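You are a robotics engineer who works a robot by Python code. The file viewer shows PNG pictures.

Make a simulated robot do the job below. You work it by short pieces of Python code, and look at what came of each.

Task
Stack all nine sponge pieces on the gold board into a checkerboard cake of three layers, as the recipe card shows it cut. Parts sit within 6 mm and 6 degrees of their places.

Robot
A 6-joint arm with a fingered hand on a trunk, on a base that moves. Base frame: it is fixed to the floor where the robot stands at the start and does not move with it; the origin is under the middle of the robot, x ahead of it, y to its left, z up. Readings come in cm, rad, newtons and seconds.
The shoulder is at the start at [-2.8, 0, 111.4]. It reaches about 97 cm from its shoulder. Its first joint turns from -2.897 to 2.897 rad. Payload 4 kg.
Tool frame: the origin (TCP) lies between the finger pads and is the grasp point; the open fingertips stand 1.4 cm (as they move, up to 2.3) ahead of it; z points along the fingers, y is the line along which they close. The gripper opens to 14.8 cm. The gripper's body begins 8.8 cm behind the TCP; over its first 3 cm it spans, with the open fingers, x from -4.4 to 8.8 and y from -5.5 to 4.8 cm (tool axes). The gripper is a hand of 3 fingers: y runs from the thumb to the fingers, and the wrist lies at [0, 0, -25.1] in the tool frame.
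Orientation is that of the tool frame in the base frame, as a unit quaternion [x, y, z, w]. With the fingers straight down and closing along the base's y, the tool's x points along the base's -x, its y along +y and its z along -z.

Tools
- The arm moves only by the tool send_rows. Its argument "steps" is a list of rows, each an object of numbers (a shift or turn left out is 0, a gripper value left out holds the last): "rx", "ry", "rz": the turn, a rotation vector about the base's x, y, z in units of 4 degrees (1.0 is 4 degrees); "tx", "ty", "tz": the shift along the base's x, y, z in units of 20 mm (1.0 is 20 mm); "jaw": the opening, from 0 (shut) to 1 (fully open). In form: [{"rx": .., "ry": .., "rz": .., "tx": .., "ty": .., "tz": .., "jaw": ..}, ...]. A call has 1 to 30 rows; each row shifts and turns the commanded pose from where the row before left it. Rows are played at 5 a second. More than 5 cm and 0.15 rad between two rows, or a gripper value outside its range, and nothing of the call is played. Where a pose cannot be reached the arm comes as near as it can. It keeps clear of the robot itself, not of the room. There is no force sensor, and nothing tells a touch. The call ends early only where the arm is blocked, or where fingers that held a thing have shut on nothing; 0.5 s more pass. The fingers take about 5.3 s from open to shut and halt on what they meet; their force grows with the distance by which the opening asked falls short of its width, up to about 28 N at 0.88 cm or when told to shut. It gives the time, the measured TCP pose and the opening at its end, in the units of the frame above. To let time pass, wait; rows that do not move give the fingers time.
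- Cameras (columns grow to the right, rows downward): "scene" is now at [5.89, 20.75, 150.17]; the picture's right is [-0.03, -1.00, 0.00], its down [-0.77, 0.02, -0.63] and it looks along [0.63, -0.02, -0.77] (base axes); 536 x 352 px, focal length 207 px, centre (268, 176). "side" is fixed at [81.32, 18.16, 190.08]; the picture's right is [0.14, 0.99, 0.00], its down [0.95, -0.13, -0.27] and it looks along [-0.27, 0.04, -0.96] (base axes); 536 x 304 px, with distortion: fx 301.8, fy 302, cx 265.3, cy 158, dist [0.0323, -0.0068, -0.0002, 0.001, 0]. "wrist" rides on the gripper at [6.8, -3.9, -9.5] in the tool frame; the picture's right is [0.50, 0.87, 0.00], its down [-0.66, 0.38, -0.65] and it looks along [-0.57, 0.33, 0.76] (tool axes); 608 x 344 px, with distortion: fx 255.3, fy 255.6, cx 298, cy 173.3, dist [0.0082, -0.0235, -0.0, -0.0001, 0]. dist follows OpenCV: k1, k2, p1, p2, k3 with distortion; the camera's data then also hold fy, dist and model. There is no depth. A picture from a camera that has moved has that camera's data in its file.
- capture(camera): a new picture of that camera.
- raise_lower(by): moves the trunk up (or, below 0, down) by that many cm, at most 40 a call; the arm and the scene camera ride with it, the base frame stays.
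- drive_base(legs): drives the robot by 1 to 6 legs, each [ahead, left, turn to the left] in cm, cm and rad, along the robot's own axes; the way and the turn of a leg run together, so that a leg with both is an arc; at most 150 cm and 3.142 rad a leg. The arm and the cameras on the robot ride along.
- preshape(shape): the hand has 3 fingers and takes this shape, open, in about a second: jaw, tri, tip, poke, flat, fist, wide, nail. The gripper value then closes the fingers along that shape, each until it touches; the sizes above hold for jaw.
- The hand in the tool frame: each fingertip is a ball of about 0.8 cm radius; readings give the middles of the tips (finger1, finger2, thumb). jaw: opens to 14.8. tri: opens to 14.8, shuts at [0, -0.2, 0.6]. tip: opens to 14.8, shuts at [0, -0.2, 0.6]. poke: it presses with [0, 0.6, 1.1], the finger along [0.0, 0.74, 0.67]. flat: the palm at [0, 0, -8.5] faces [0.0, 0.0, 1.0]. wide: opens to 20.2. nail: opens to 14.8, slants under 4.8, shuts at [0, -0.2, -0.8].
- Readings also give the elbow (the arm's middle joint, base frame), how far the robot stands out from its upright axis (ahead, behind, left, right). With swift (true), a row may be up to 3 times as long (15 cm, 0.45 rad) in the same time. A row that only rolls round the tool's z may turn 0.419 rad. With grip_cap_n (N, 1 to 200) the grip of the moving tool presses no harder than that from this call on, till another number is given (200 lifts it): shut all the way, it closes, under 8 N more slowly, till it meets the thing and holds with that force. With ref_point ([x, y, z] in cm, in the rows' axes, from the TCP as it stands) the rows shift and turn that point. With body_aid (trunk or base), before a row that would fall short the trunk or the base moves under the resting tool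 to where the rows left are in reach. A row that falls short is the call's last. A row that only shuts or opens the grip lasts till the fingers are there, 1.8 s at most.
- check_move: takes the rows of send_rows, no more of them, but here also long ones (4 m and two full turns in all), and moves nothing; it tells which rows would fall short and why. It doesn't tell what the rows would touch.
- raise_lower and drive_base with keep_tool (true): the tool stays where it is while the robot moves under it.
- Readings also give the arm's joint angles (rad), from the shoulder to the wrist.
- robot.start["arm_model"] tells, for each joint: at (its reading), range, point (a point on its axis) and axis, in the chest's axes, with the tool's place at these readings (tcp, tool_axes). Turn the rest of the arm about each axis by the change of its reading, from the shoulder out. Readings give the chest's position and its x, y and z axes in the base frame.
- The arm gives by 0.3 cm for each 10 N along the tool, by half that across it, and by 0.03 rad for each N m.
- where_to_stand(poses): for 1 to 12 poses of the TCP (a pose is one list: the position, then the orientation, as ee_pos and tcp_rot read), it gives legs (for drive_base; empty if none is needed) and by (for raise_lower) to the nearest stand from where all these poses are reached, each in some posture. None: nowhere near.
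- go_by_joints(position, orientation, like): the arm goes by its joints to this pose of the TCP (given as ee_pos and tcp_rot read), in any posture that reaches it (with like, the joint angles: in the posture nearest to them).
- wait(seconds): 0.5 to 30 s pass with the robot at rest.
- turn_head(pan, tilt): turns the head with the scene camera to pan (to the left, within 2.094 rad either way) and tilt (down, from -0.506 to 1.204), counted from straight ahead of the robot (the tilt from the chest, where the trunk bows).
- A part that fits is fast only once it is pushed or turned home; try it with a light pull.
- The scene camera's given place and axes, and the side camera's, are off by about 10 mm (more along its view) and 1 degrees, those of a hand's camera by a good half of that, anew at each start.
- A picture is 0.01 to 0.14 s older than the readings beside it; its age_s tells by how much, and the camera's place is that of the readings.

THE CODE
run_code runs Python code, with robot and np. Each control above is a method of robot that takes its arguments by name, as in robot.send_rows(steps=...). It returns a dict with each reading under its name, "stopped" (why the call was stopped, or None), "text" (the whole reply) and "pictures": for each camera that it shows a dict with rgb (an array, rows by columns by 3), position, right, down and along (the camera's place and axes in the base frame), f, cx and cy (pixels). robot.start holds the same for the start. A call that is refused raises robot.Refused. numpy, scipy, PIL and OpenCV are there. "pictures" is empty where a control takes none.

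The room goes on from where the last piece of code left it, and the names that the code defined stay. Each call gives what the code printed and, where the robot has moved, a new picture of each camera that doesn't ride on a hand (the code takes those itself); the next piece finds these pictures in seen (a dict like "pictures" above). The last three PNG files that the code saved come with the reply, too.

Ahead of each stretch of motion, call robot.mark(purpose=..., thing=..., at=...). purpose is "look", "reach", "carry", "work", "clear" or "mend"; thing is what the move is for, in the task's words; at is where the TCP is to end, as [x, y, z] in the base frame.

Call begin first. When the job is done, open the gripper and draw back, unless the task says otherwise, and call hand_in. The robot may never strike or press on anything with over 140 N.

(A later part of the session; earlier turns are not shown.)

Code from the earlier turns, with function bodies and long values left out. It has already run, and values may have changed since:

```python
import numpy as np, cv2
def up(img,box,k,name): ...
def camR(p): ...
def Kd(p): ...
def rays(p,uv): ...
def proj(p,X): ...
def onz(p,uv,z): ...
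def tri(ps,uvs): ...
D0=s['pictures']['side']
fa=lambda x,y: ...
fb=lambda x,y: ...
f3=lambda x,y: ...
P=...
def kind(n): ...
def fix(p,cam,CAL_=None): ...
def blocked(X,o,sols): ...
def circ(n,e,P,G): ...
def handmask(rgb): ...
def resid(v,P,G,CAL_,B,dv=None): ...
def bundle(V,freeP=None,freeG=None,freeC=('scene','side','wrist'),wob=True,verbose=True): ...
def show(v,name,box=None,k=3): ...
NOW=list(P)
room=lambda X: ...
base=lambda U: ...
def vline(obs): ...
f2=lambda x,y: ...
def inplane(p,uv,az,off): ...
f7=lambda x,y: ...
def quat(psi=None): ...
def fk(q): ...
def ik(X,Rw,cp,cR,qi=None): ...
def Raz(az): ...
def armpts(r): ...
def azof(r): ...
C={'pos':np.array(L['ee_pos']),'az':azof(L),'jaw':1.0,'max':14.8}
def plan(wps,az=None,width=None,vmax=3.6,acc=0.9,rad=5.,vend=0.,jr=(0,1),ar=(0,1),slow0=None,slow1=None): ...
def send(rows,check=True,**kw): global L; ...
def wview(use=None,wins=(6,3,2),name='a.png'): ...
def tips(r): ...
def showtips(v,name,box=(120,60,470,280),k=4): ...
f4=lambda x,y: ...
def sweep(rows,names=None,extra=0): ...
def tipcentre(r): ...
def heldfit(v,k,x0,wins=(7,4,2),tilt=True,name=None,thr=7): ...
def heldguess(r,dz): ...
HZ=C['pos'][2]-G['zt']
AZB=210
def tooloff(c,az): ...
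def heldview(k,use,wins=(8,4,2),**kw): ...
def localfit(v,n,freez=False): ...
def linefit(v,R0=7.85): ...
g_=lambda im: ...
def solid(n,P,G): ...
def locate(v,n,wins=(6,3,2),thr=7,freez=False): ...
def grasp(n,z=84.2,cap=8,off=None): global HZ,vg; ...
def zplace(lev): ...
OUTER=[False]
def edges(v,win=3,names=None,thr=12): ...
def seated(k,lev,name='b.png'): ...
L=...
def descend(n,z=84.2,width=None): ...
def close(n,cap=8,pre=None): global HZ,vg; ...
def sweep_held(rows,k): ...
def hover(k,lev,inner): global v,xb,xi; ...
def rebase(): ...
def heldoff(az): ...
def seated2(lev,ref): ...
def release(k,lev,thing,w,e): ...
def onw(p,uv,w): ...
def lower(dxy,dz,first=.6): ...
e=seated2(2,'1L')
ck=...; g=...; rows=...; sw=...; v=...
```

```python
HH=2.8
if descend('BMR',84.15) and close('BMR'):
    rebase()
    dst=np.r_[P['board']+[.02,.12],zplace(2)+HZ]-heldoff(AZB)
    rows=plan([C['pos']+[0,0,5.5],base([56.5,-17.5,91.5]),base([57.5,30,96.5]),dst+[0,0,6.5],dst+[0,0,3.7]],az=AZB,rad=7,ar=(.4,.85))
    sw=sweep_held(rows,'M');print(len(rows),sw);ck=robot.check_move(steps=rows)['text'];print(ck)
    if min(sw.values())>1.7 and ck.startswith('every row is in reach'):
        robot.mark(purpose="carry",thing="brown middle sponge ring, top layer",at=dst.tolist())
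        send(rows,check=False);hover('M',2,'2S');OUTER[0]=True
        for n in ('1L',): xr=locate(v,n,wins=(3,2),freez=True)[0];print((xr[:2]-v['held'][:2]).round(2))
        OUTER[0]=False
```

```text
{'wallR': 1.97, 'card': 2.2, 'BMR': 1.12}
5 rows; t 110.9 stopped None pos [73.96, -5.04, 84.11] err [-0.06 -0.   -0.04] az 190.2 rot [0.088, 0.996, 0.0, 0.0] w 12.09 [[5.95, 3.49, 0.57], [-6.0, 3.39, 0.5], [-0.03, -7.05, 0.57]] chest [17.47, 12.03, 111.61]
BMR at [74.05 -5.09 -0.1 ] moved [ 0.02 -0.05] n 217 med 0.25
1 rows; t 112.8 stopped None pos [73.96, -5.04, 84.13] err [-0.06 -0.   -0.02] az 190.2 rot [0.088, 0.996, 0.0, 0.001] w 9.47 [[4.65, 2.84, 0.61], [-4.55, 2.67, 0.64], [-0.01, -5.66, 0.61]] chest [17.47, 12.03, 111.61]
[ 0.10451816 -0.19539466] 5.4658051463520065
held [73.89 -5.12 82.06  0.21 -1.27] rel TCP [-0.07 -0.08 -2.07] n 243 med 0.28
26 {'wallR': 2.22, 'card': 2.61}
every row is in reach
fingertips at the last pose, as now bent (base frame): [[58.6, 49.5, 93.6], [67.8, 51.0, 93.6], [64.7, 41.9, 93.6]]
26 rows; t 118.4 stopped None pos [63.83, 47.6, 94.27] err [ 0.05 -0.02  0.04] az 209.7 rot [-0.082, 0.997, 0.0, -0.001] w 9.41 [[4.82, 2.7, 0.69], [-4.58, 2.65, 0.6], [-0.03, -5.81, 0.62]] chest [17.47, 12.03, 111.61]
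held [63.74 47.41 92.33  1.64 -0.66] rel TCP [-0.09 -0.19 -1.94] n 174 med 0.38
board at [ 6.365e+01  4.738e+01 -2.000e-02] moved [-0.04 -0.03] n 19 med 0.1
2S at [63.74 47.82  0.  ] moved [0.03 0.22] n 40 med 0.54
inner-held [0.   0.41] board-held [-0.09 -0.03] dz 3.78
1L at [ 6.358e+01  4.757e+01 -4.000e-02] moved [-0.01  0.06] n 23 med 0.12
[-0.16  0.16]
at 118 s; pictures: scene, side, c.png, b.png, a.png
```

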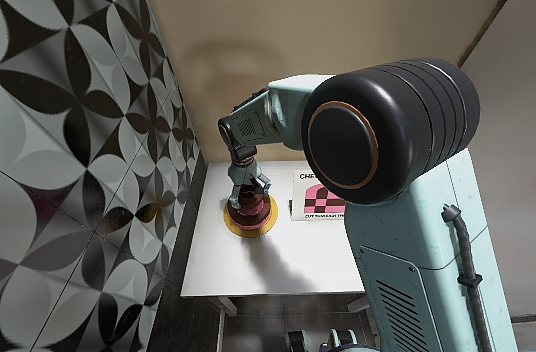

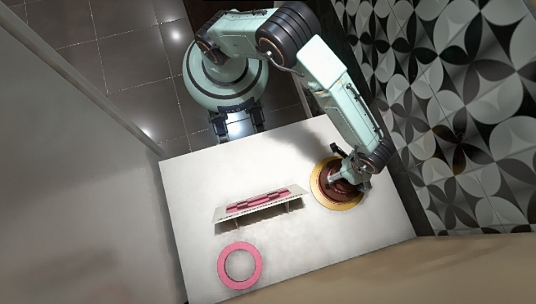

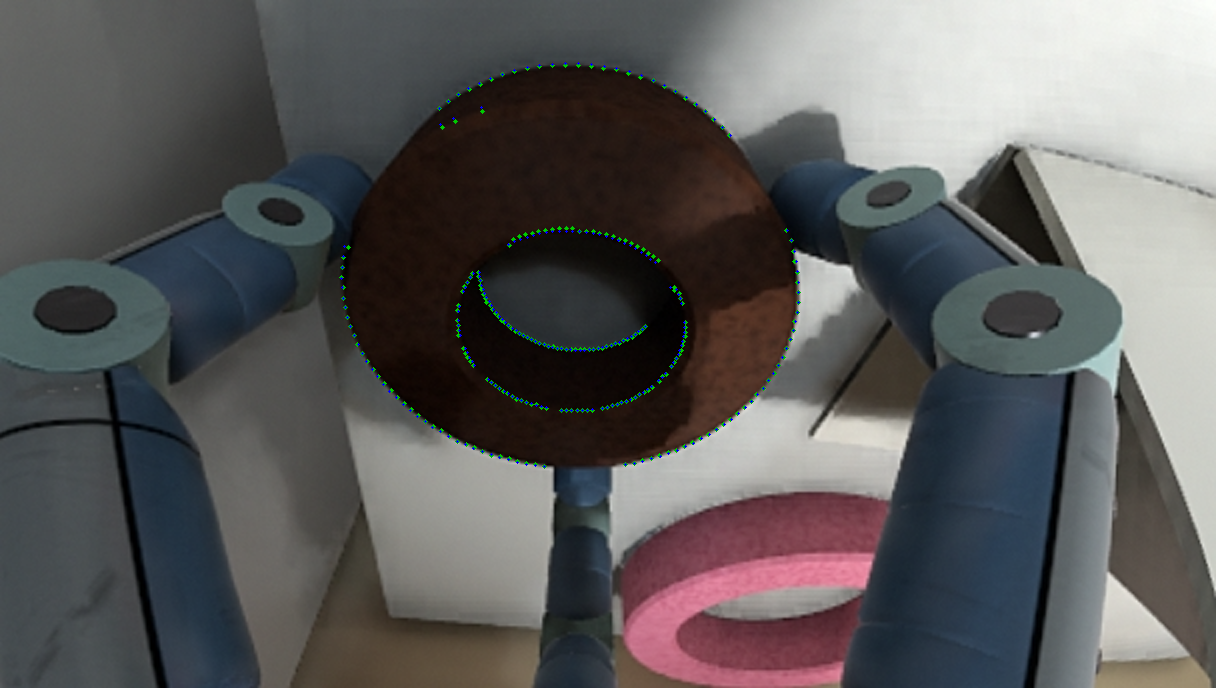

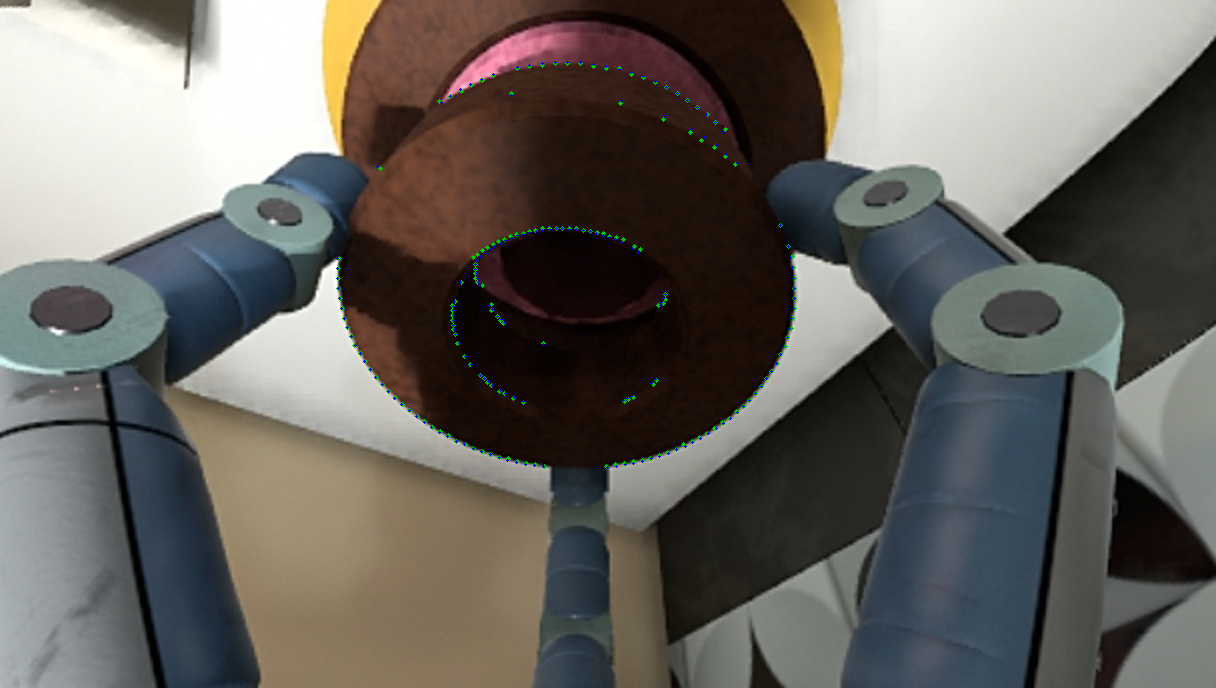

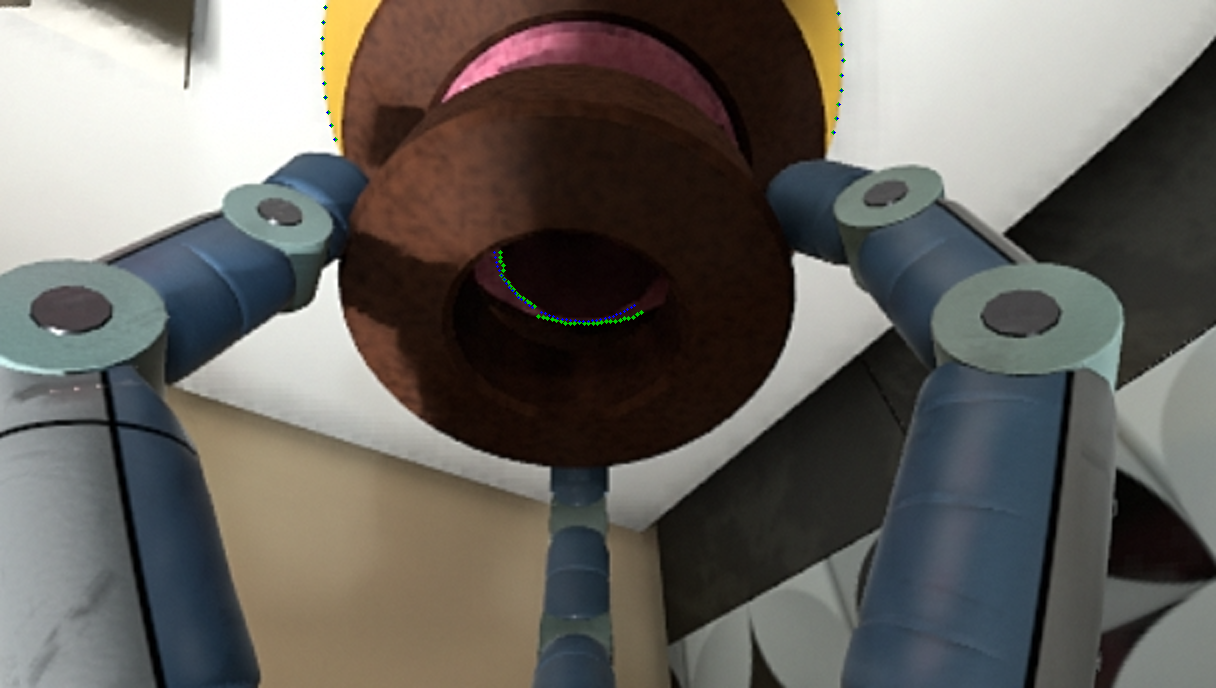

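```python
lower([-.06,.11],3.8);e=seated2(2,'1L')
```

```text
8 rows; t 120.3 stopped None pos [63.81, 47.59, 90.47] err [ 0.09 -0.14  0.04] az 209.7 rot [-0.082, 0.997, 0.0, 0.0] w 9.42 [[4.82, 2.7, 0.69], [-4.58, 2.65, 0.6], [-0.03, -5.81, 0.62]] chest [17.46, 12.03, 111.61]
board at [63.73 47.35 -0.1 ] moved [ 0.04 -0.05] n 14 med 0.14
1L at [63.63 47.51 -0.15] moved [0.04 0.  ] n 39 med 0.18
piece - place [ 0.02  0.13 -0.04] vs 1L [ 0.12 -0.02  0.01]
at 120 s; pictures: scene, side, b.png
```

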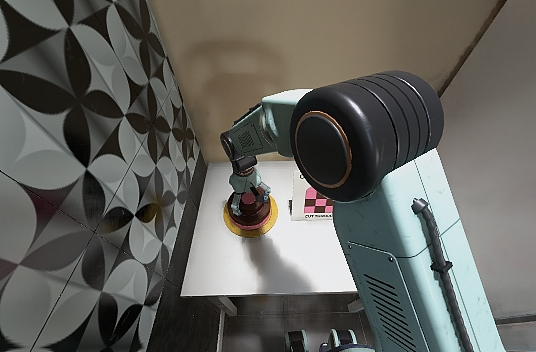

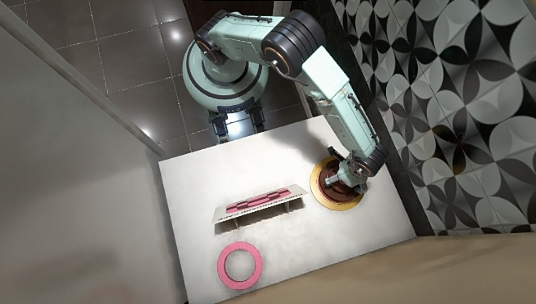

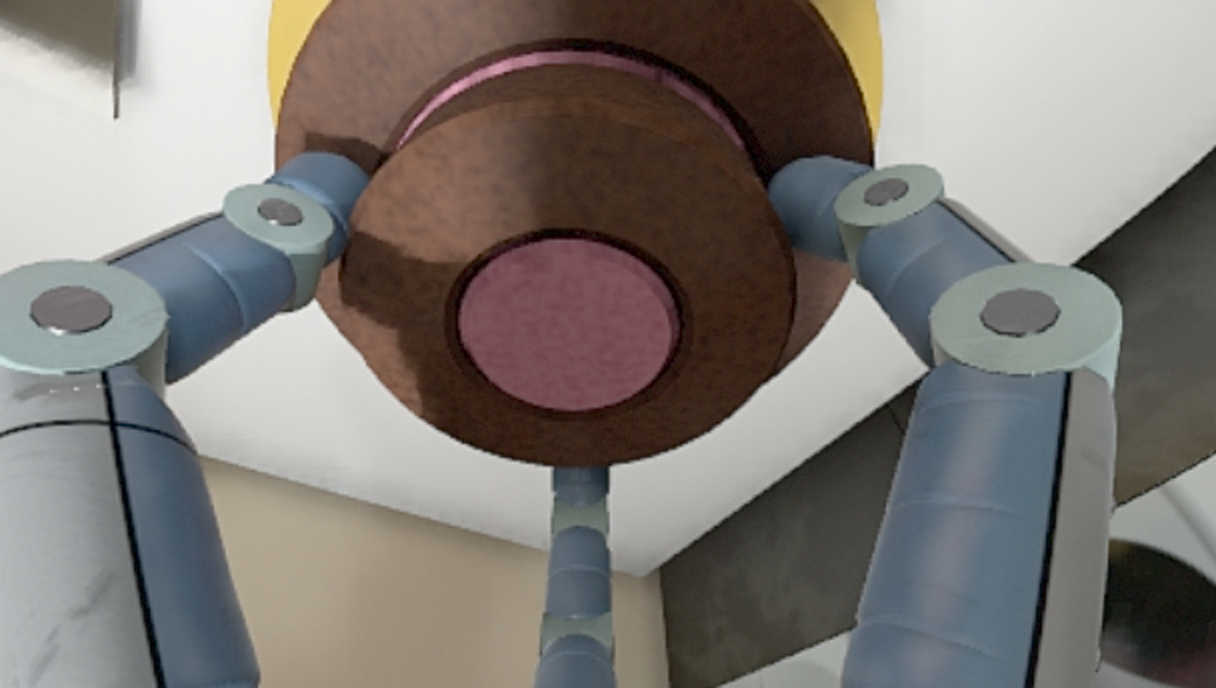

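```python
a,b=release('M',2,"brown middle sponge ring, top layer",11.8,e)
rebase();P['PL2']=np.array([86.98,9.52]);g=np.r_[P['PL2'],83.9];print(room(g))
rows=plan([C['pos']+[0,0,5.8],base([87.3,35,95.5]),base([87.4,-4.8,91]),g+[0,0,3.2]],az=244,width=17.6,rad=6,jr=(.1,.7),ar=(.12,.5),vmax=3.4,acc=.8)
sw=sweep(rows);print(len(rows),sw);ck=robot.check_move(steps=rows+[{'tz':-1.65}])['text'];print(ck)
if min(sw.values())>.3 and sw.get('card',9)>2 and sw.get('wallB',9)>2 and ck.startswith('every row is in reach'):
    robot.mark(purpose="reach",thing="pink outer sponge ring, top layer",at=g.tolist())
    send(rows,check=False)
    v=wview(use=['PL2']);x=locate(v,'PL2',freez=True)[0];show(v,'a.png',k=2)
```

```text
1 rows; t 121.5 stopped None pos [63.72, 47.61, 90.31] err [ 0.   -0.12 -0.12] az 209.7 rot [-0.082, 0.997, 0.0, -0.001] w 11.86 [[5.83, 3.24, 0.58], [-5.74, 3.42, 0.62], [-0.03, -6.78, 0.6]] chest [17.47, 12.03, 111.61]
[87.33835739 -5.30680025 83.9       ]
23 {'wallB': 2.94, 'PL2': 1.9, '1M': 1.36, '1L': 0.76, '2M': 0.71}
every row is in reach
fingertips at the last pose, as now bent (base frame): [[80.5, 7.9, 83.3], [88.8, 16.0, 83.3], [91.6, 4.7, 83.3]]
23 rows; t 126.6 stopped None pos [86.92, 9.52, 87.12] err [-0.06  0.    0.02] az 244.0 rot [-0.372, 0.928, 0.002, 0.001] w 17.58 [[8.23, 4.8, -0.25], [-8.22, 4.89, -0.25], [-0.08, -9.58, -0.39]] chest [17.47, 12.03, 111.61]
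PL2 at [86.79  9.39  0.09] moved [-0.19 -0.13] n 239 med 0.43
at 127 s; pictures: scene, side, b.png, a.png
```

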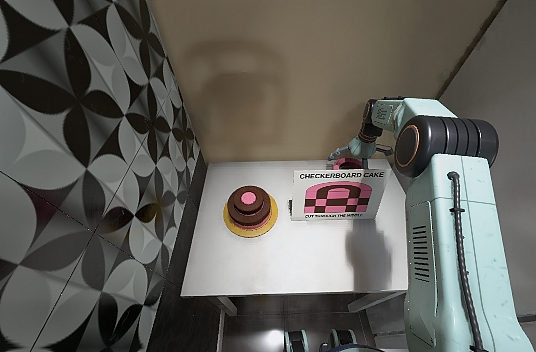

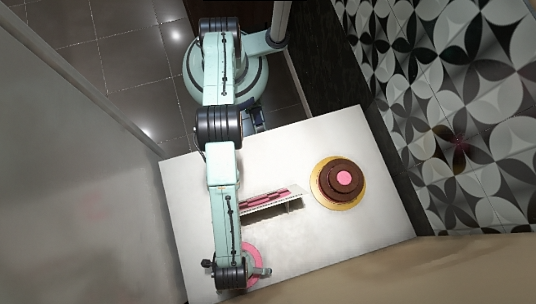

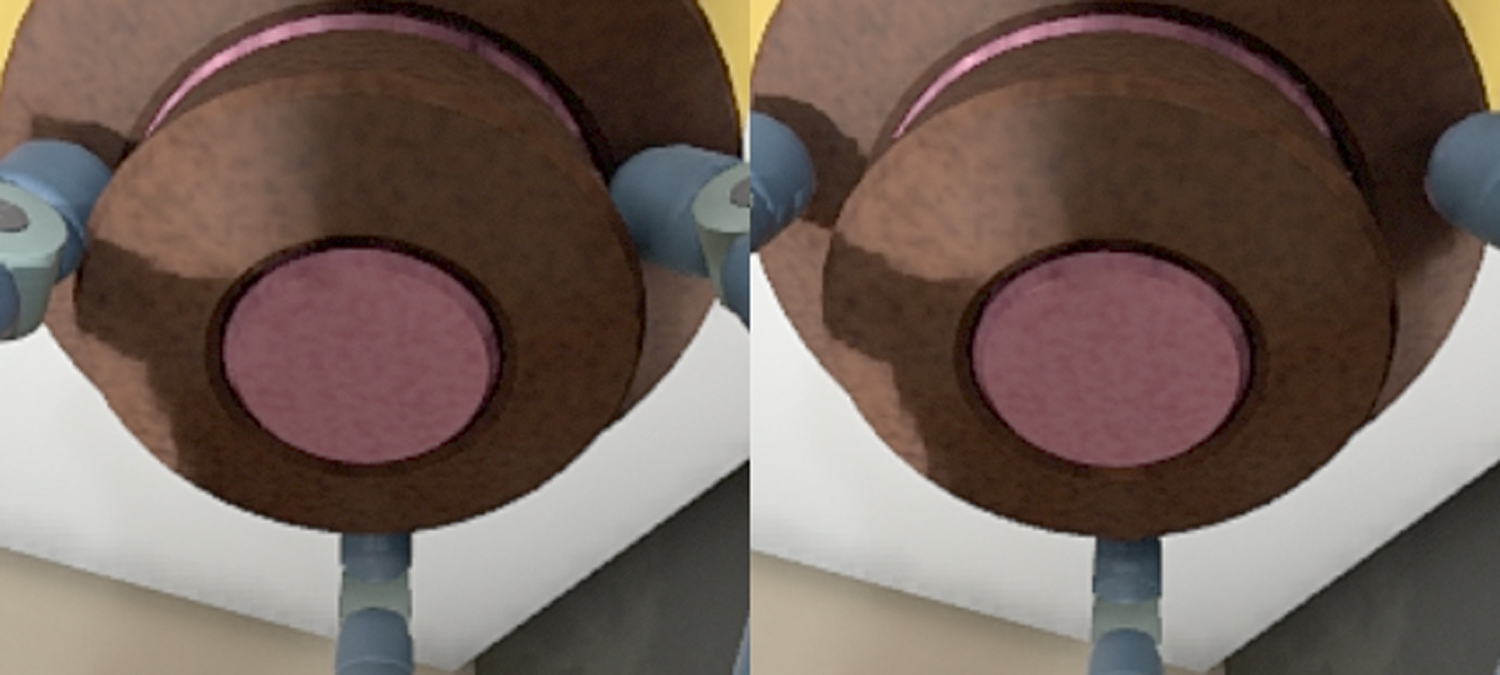

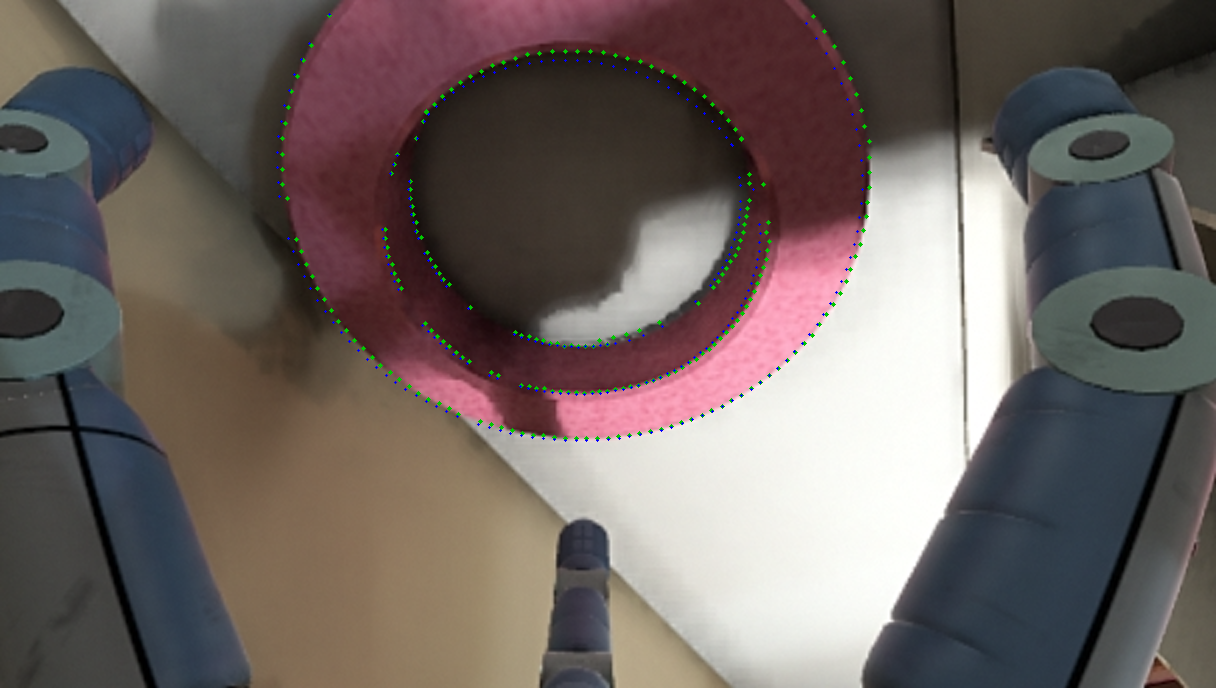

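```python
P['PL2']=np.array([86.8,9.45])
if descend('PL2',83.9) and close('PL2'):
    rebase()
    dst=np.r_[P['board']+[0,.1],zplace(2)+HZ]-heldoff(AZB)
    rows=plan([C['pos']+base([-.3,0,7]),base([86.8,35,96.8]),dst+[0,0,6.7],dst+[0,0,3.7]],az=AZB,rad=6,ar=(.58,.97),vmax=3.2,acc=.8)
    sw=sweep_held(rows,'L');print(len(rows),sw);ck=robot.check_move(steps=rows)['text'];print(ck)
    if min(sw.values(),default=9)>2 and ck.startswith('every row is in reach'):
        robot.mark(purpose="carry",thing="pink outer sponge ring, top layer",at=dst.tolist())
        send(rows,check=False);hover('L',2,'2M');xr=locate(v,'2S')[0];print('2S-held',(xr[:2]-v['held'][:2]).round(2))
```

```text
{'card': 2.46, 'PL2': 0.54}
5 rows; t 127.9 stopped None pos [86.9, 9.45, 83.85] err [ 0.1   0.   -0.05] az 244.0 rot [-0.372, 0.928, 0.001, 0.001] w 17.58 [[8.23, 4.8, -0.25], [-8.22, 4.89, -0.25], [-0.08, -9.58, -0.39]] chest [17.47, 12.03, 111.61]
PL2 at [86.94  9.46  0.13] moved [0.14 0.01] n 176 med 0.3
1 rows; t 129.7 stopped None pos [86.81, 9.45, 83.96] err [0.01 0.   0.06] az 243.8 rot [-0.371, 0.929, 0.0, 0.002] w 14.54 [[6.68, 3.95, 0.62], [-7.05, 4.1, 0.61], [0.08, -8.34, 0.51]] chest [17.46, 12.04, 111.61]
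[-0.23176333 -0.25540374] 8.090605231570501
held [ 8.704e+01  9.480e+00  8.219e+01  6.700e-01 -6.000e-02] rel TCP [ 0.23  0.03 -1.77] n 238 med 0.34
24 {}
every row is in reach
fingertips at the last pose, as now bent (base frame): [[56.2, 50.3, 93.5], [69.8, 52.9, 93.5], [64.9, 39.3, 93.6]]
24 rows; t 134.9 stopped None pos [63.55, 47.61, 94.02] err [ 0.14 -0.   -0.04] az 210.1 rot [-0.086, 0.996, 0.003, -0.001] w 14.33 [[6.8, 3.71, 0.63], [-7.1, 3.85, 0.56], [0.07, -8.4, 0.35]] chest [17.46, 12.03, 111.61]
held [63.76 47.48 92.37  0.76 -0.1 ] rel TCP [ 0.21 -0.13 -1.65] n 246 med 0.32
board at [63.08 46.29  0.  ] moved [-0.61 -1.12] n 1 med 0.0
2M at [63.61 47.51  0.  ] moved [-0.11 -0.02] n 55 med 0.18
inner-held [-0.15  0.04] board-held [-0.68 -1.19] dz 3.8
2S at [63.65 47.55 -0.  ] moved [-0.06 -0.06] n 76 med 0.31
2S-held [-0.1   0.07]
at 135 s; pictures: scene, side, c.png, b.png, a.png
```

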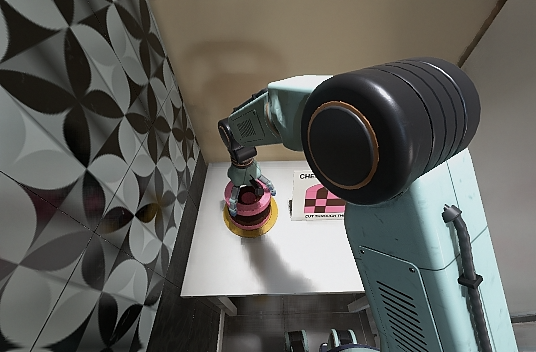

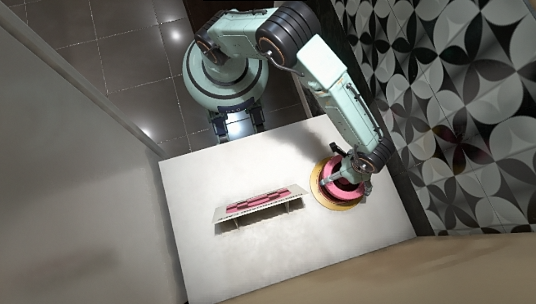

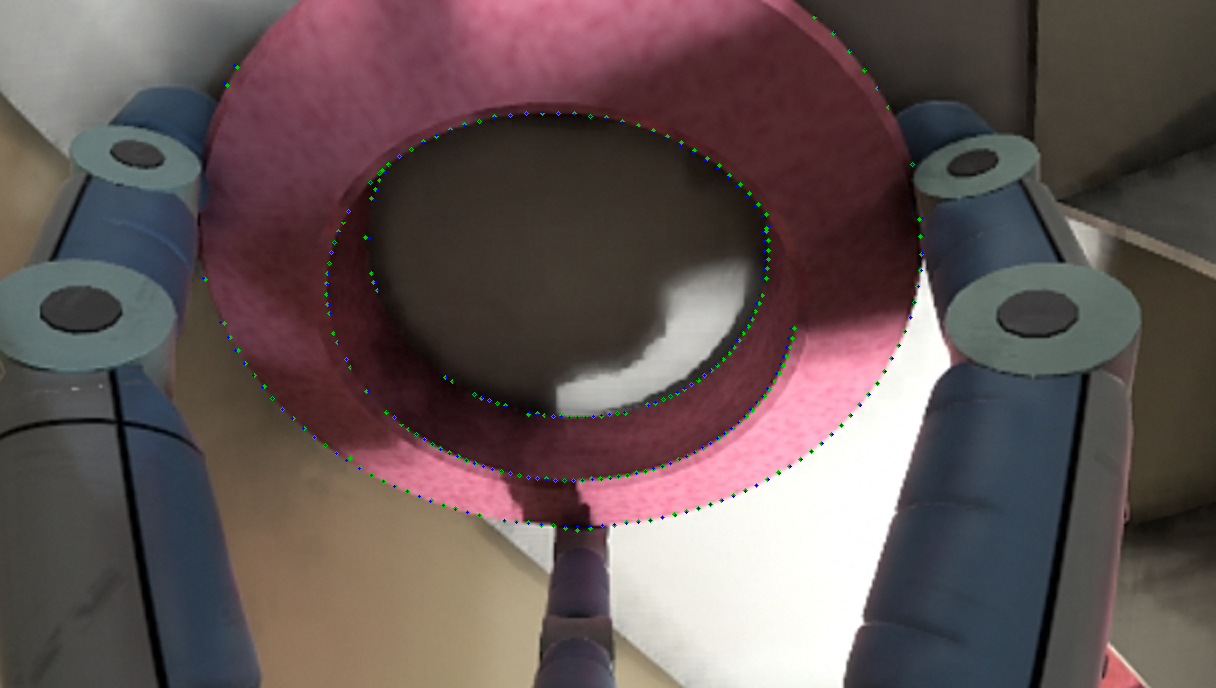

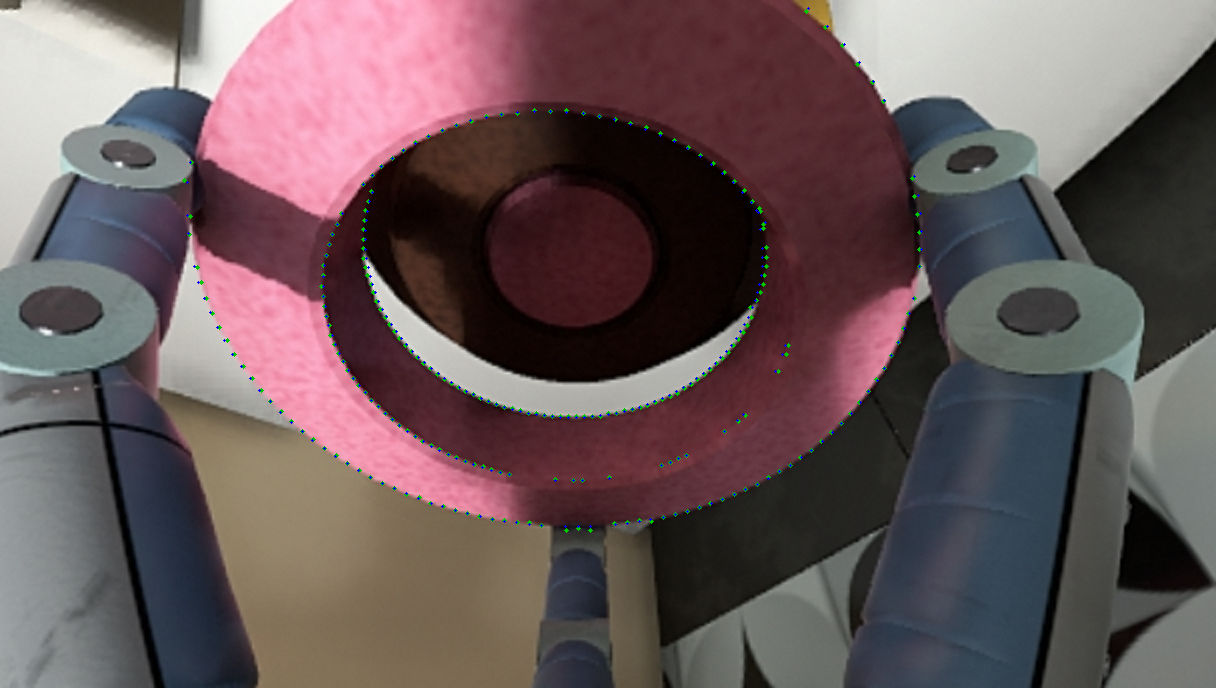

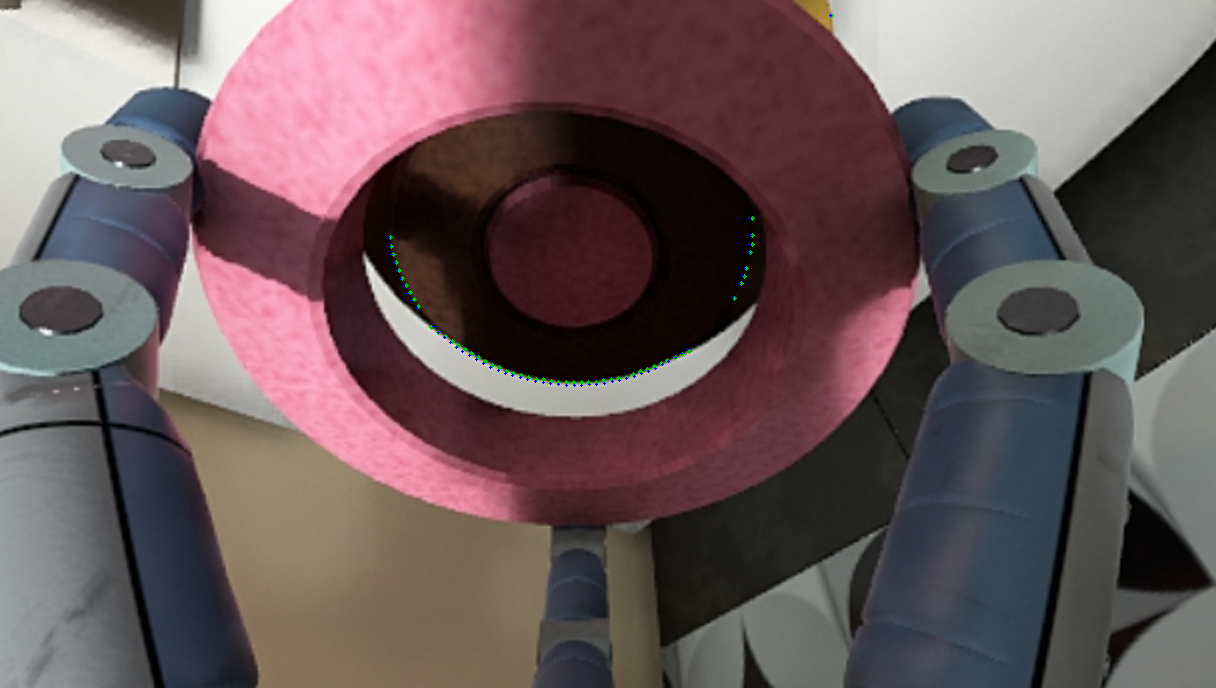

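```python
lower([-.11,.02],3.8)
u=wview(use=['board']);OUTER[0]=True;x=heldfit(u,'L',np.r_[P['board'],zplace(2)],name='a.png');OUTER[0]=False
u['names']=['2M','2S'];locate(u,'2M',freez=True)
up(robot.capture(camera='scene')['pictures']['scene']['rgb'],(205,165,295,245),10,'c.png')
```

```text
8 rows; t 137.0 stopped None pos [63.44, 47.75, 90.32] err [0.14 0.12 0.06] az 210.3 rot [-0.087, 0.996, 0.003, -0.001] w 14.34 [[6.8, 3.71, 0.63], [-7.1, 3.85, 0.56], [0.07, -8.4, 0.35]] chest [17.47, 12.04, 111.61]
held [63.71 47.63 88.62  0.53 -0.38] rel TCP [ 0.27 -0.12 -1.7 ] n 84 med 0.23
2M at [63.45 47.47  0.13] moved [-0.26 -0.06] n 123 med 0.67
at 137 s; pictures: scene, side, a.png, c.png
```

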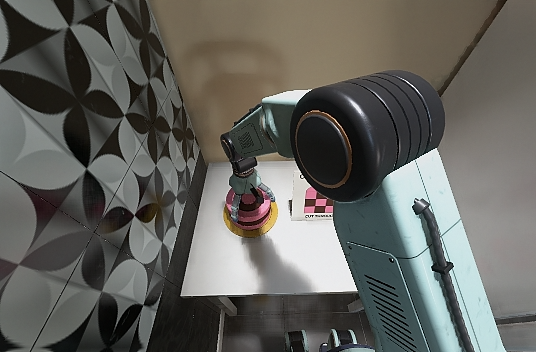

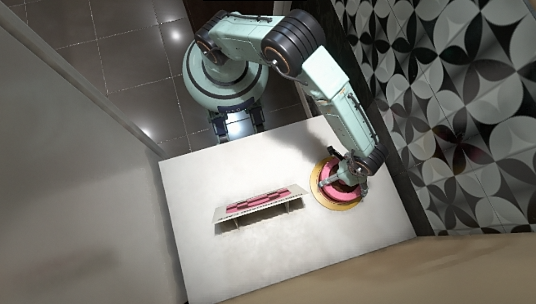

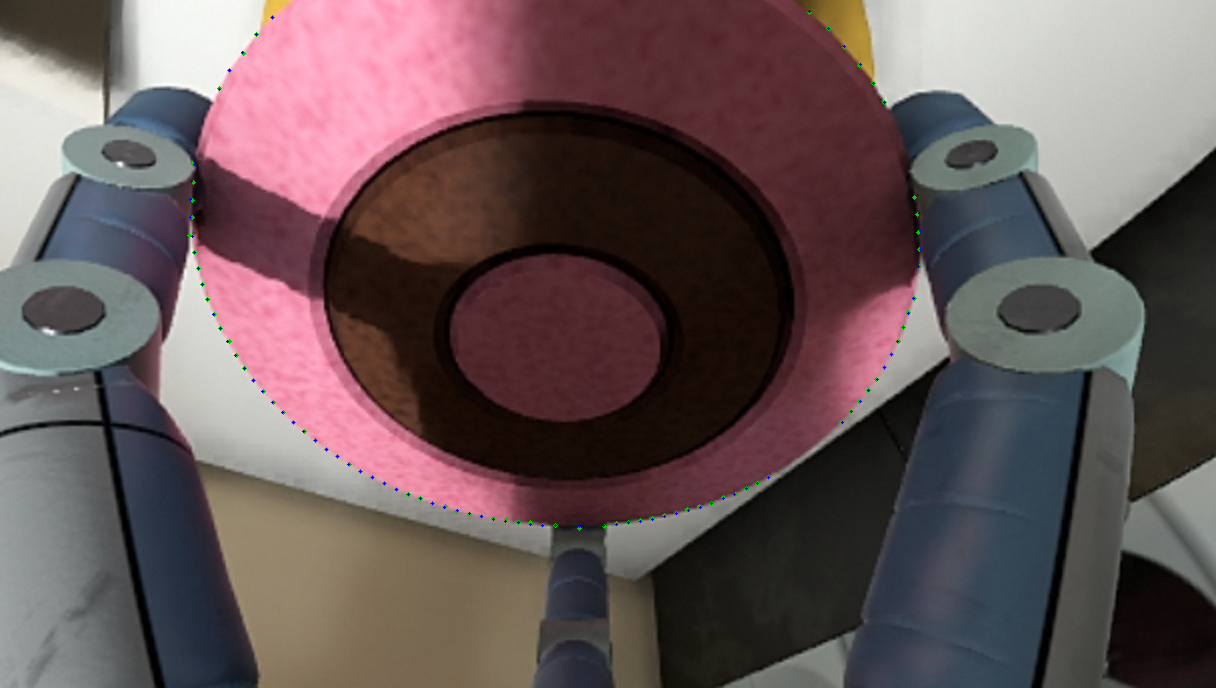

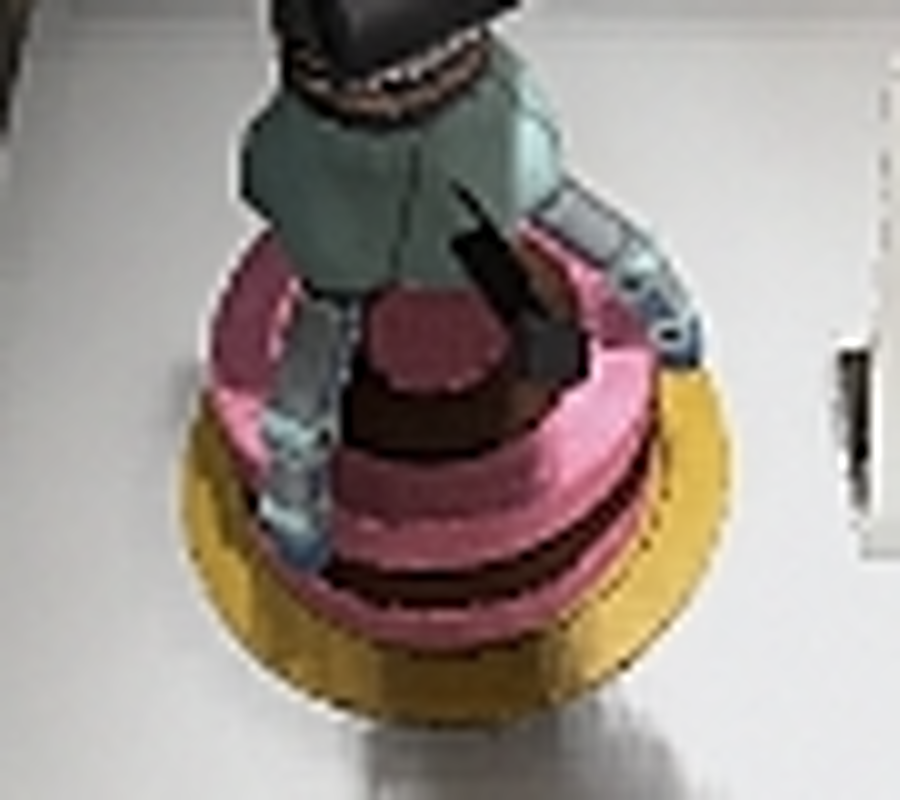

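```python
a,b=release('L',2,"pink outer sponge ring, top layer",17.6,np.array([0,.15]))
rebase();end=base([54,18,104])
rows=plan([C['pos']+[0,0,7],base([59,32,102]),end],rad=6,vmax=3.0,acc=.8)
sw=sweep(rows);print(len(rows),sw);ck=robot.check_move(steps=rows)['text'];print(ck)
if min(sw.values())>.3 and sw.get('card',9)>2 and ck.startswith('every row is in reach'):
    robot.mark(purpose="clear",thing="checkerboard cake",at=end.tolist())
    send(rows,check=False)
    FV=[{'cam':c,'p':robot.capture(camera=c)['pictures'][c],'names':list(NOW),'E':{},'N':{}} for c in ('wrist','scene','side')]
    OUTER[0]=True
    for u in FV:
        print(u['cam']);xb=locate(u,'board',wins=(2,1.5))[0]
        for n in ('2L','2M','2S'): print('   rel board',(locate(u,n,wins=(2,1.5))[0]-xb)[:2].round(2))
    OUTER[0]=False
    up(FV[0]['p']['rgb'],(0,0,608,344),2,'a.png');up(FV[1]['p']['rgb'],(205,165,295,245),10,'b.png')
    im=np.hstack([D0['rgb'][140:250,200:380],FV[2]['p']['rgb'][140:250,200:380]]);up(im,(0,0,360,110),4,'c.png')
```

```text
1 rows; t 138.4 stopped None pos [63.45, 47.73, 90.3] err [0.15 0.1  0.04] az 209.8 rot [-0.083, 0.997, 0.0, -0.002] w 17.6 [[8.34, 4.79, -0.33], [-8.36, 4.8, -0.29], [-0.03, -9.61, -0.25]] chest [17.47, 12.03, 111.61]
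15 {'1L': 1.54, '2M': 2.82, '2L': 0.42}
every row is in reach
fingertips at the last pose, as now bent (base frame): [[41.2, 30.1, 104.3], [57.5, 32.9, 104.3], [51.8, 17.3, 104.3]]
15 rows; t 141.6 stopped None pos [49.9, 26.83, 104.11] err [-0.28 -0.03  0.11] az 209.8 rot [-0.083, 0.997, 0.001, -0.002] w 17.55 [[8.34, 4.79, -0.33], [-8.36, 4.8, -0.29], [-0.03, -9.61, -0.25]] chest [17.46, 12.03, 111.61]
wrist
board at [63.61 47.34 -0.  ] moved [-0.07 -0.06] n 64 med 0.21
2L at [63.61 47.53  0.  ] moved [-0.08 -0.02] n 160 med 0.26
   rel board [-0.    0.19]
2M at [63.49 47.55  0.  ] moved [-0.23  0.02] n 68 med 0.37
   rel board [-0.13  0.2 ]
2S at [63.68 47.53 -0.  ] moved [-0.04 -0.07] n 38 med 0.19
   rel board [0.06 0.19]
scene
board at [63.63 47.38 -0.  ] moved [-0.06 -0.02] n 45 med 0.09
2L at [63.61 47.58  0.  ] moved [-0.07  0.03] n 52 med 0.15
   rel board [-0.01  0.2 ]
2M at [63.93 47.63  0.  ] moved [0.22 0.1 ] n 19 med 0.1
   rel board [0.3  0.25]
2S at [63.75 47.62 -0.  ] moved [0.03 0.01] n 12 med 0.07
   rel board [0.12 0.24]
side
board at [63.68 47.43  0.  ] moved [-0.01  0.03] n 48 med 0.11
2L at [63.58 47.78 -0.  ] moved [-0.11  0.22] n 47 med 0.3
   rel board [-0.1   0.35]
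2M at [63.54 47.91  0.  ] moved [-0.17  0.37] n 20 med 0.3
   rel board [-0.14  0.47]
2S at [63.66 47.62 -0.  ] moved [-0.05  0.02] n 13 med 0.04
   rel board [-0.02  0.19]
at 142 s; pictures: scene, side, a.png, b.png, c.png
```

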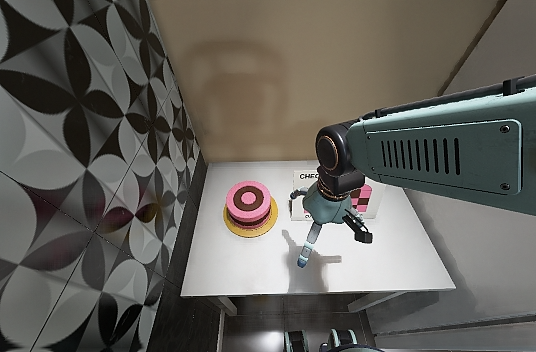

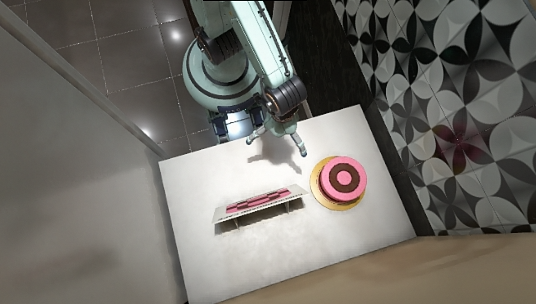

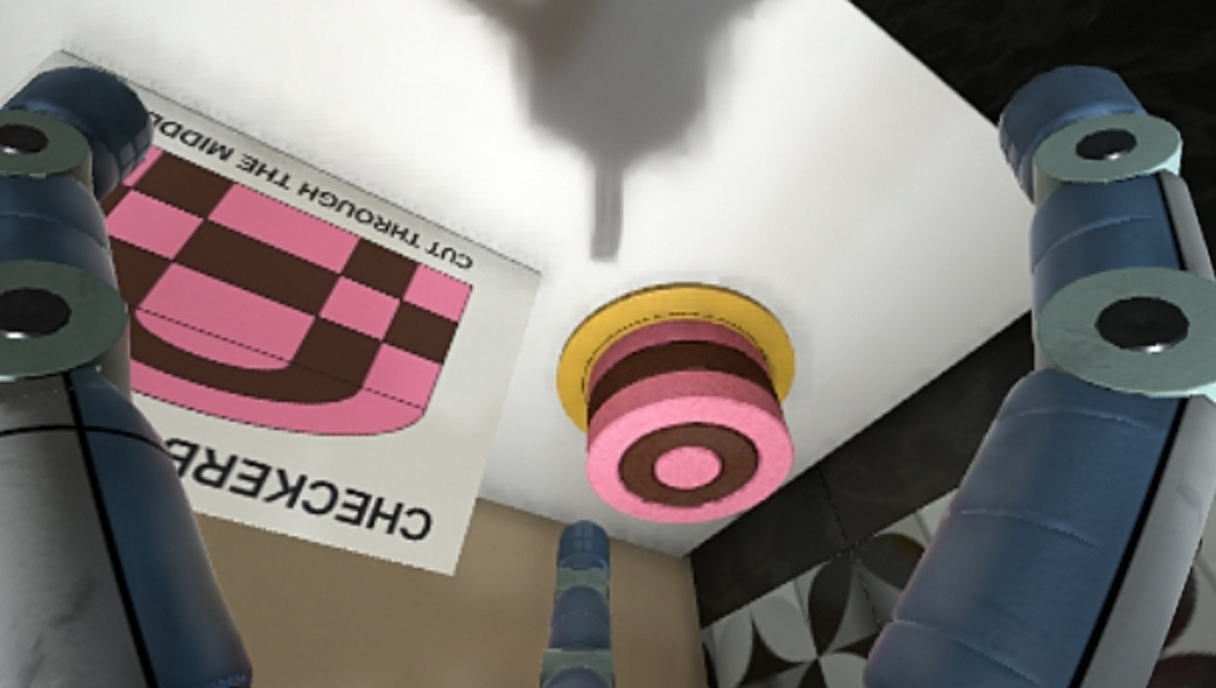

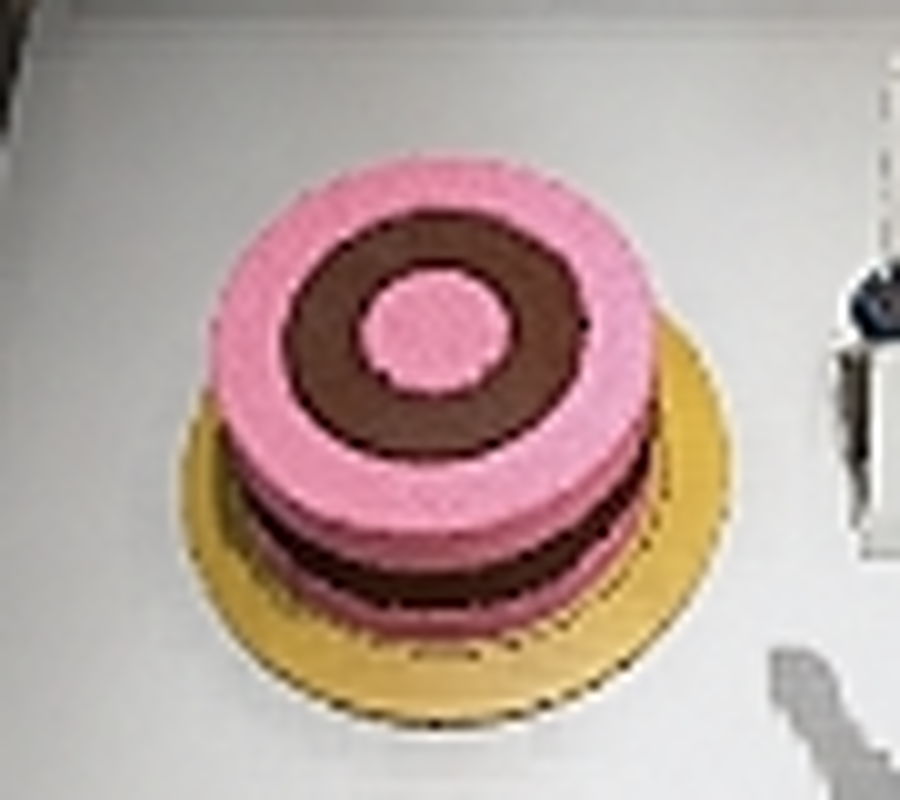

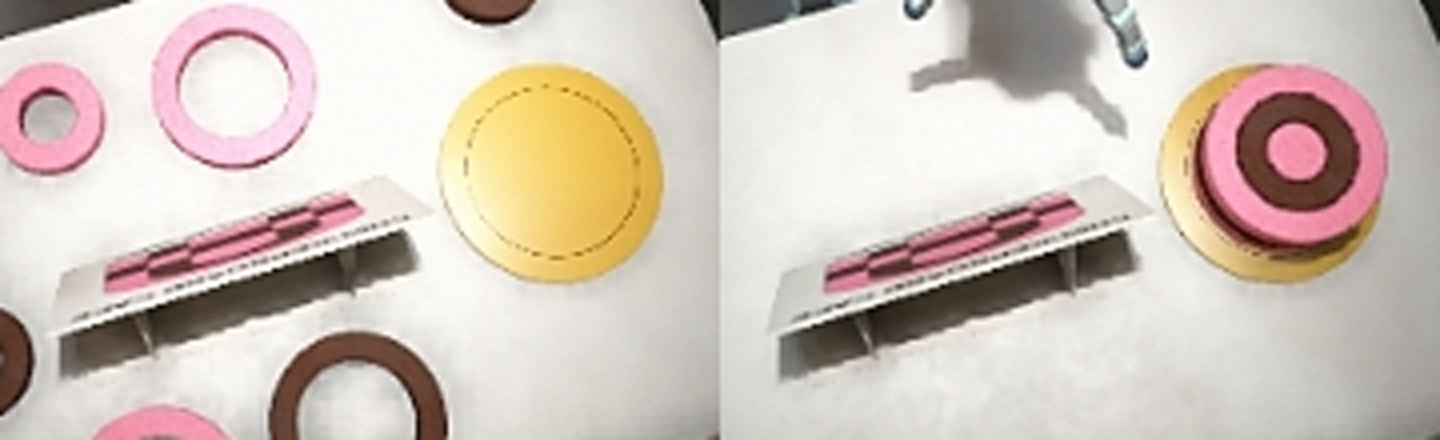

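Request:
hand_in()

```text
Handed in.
```

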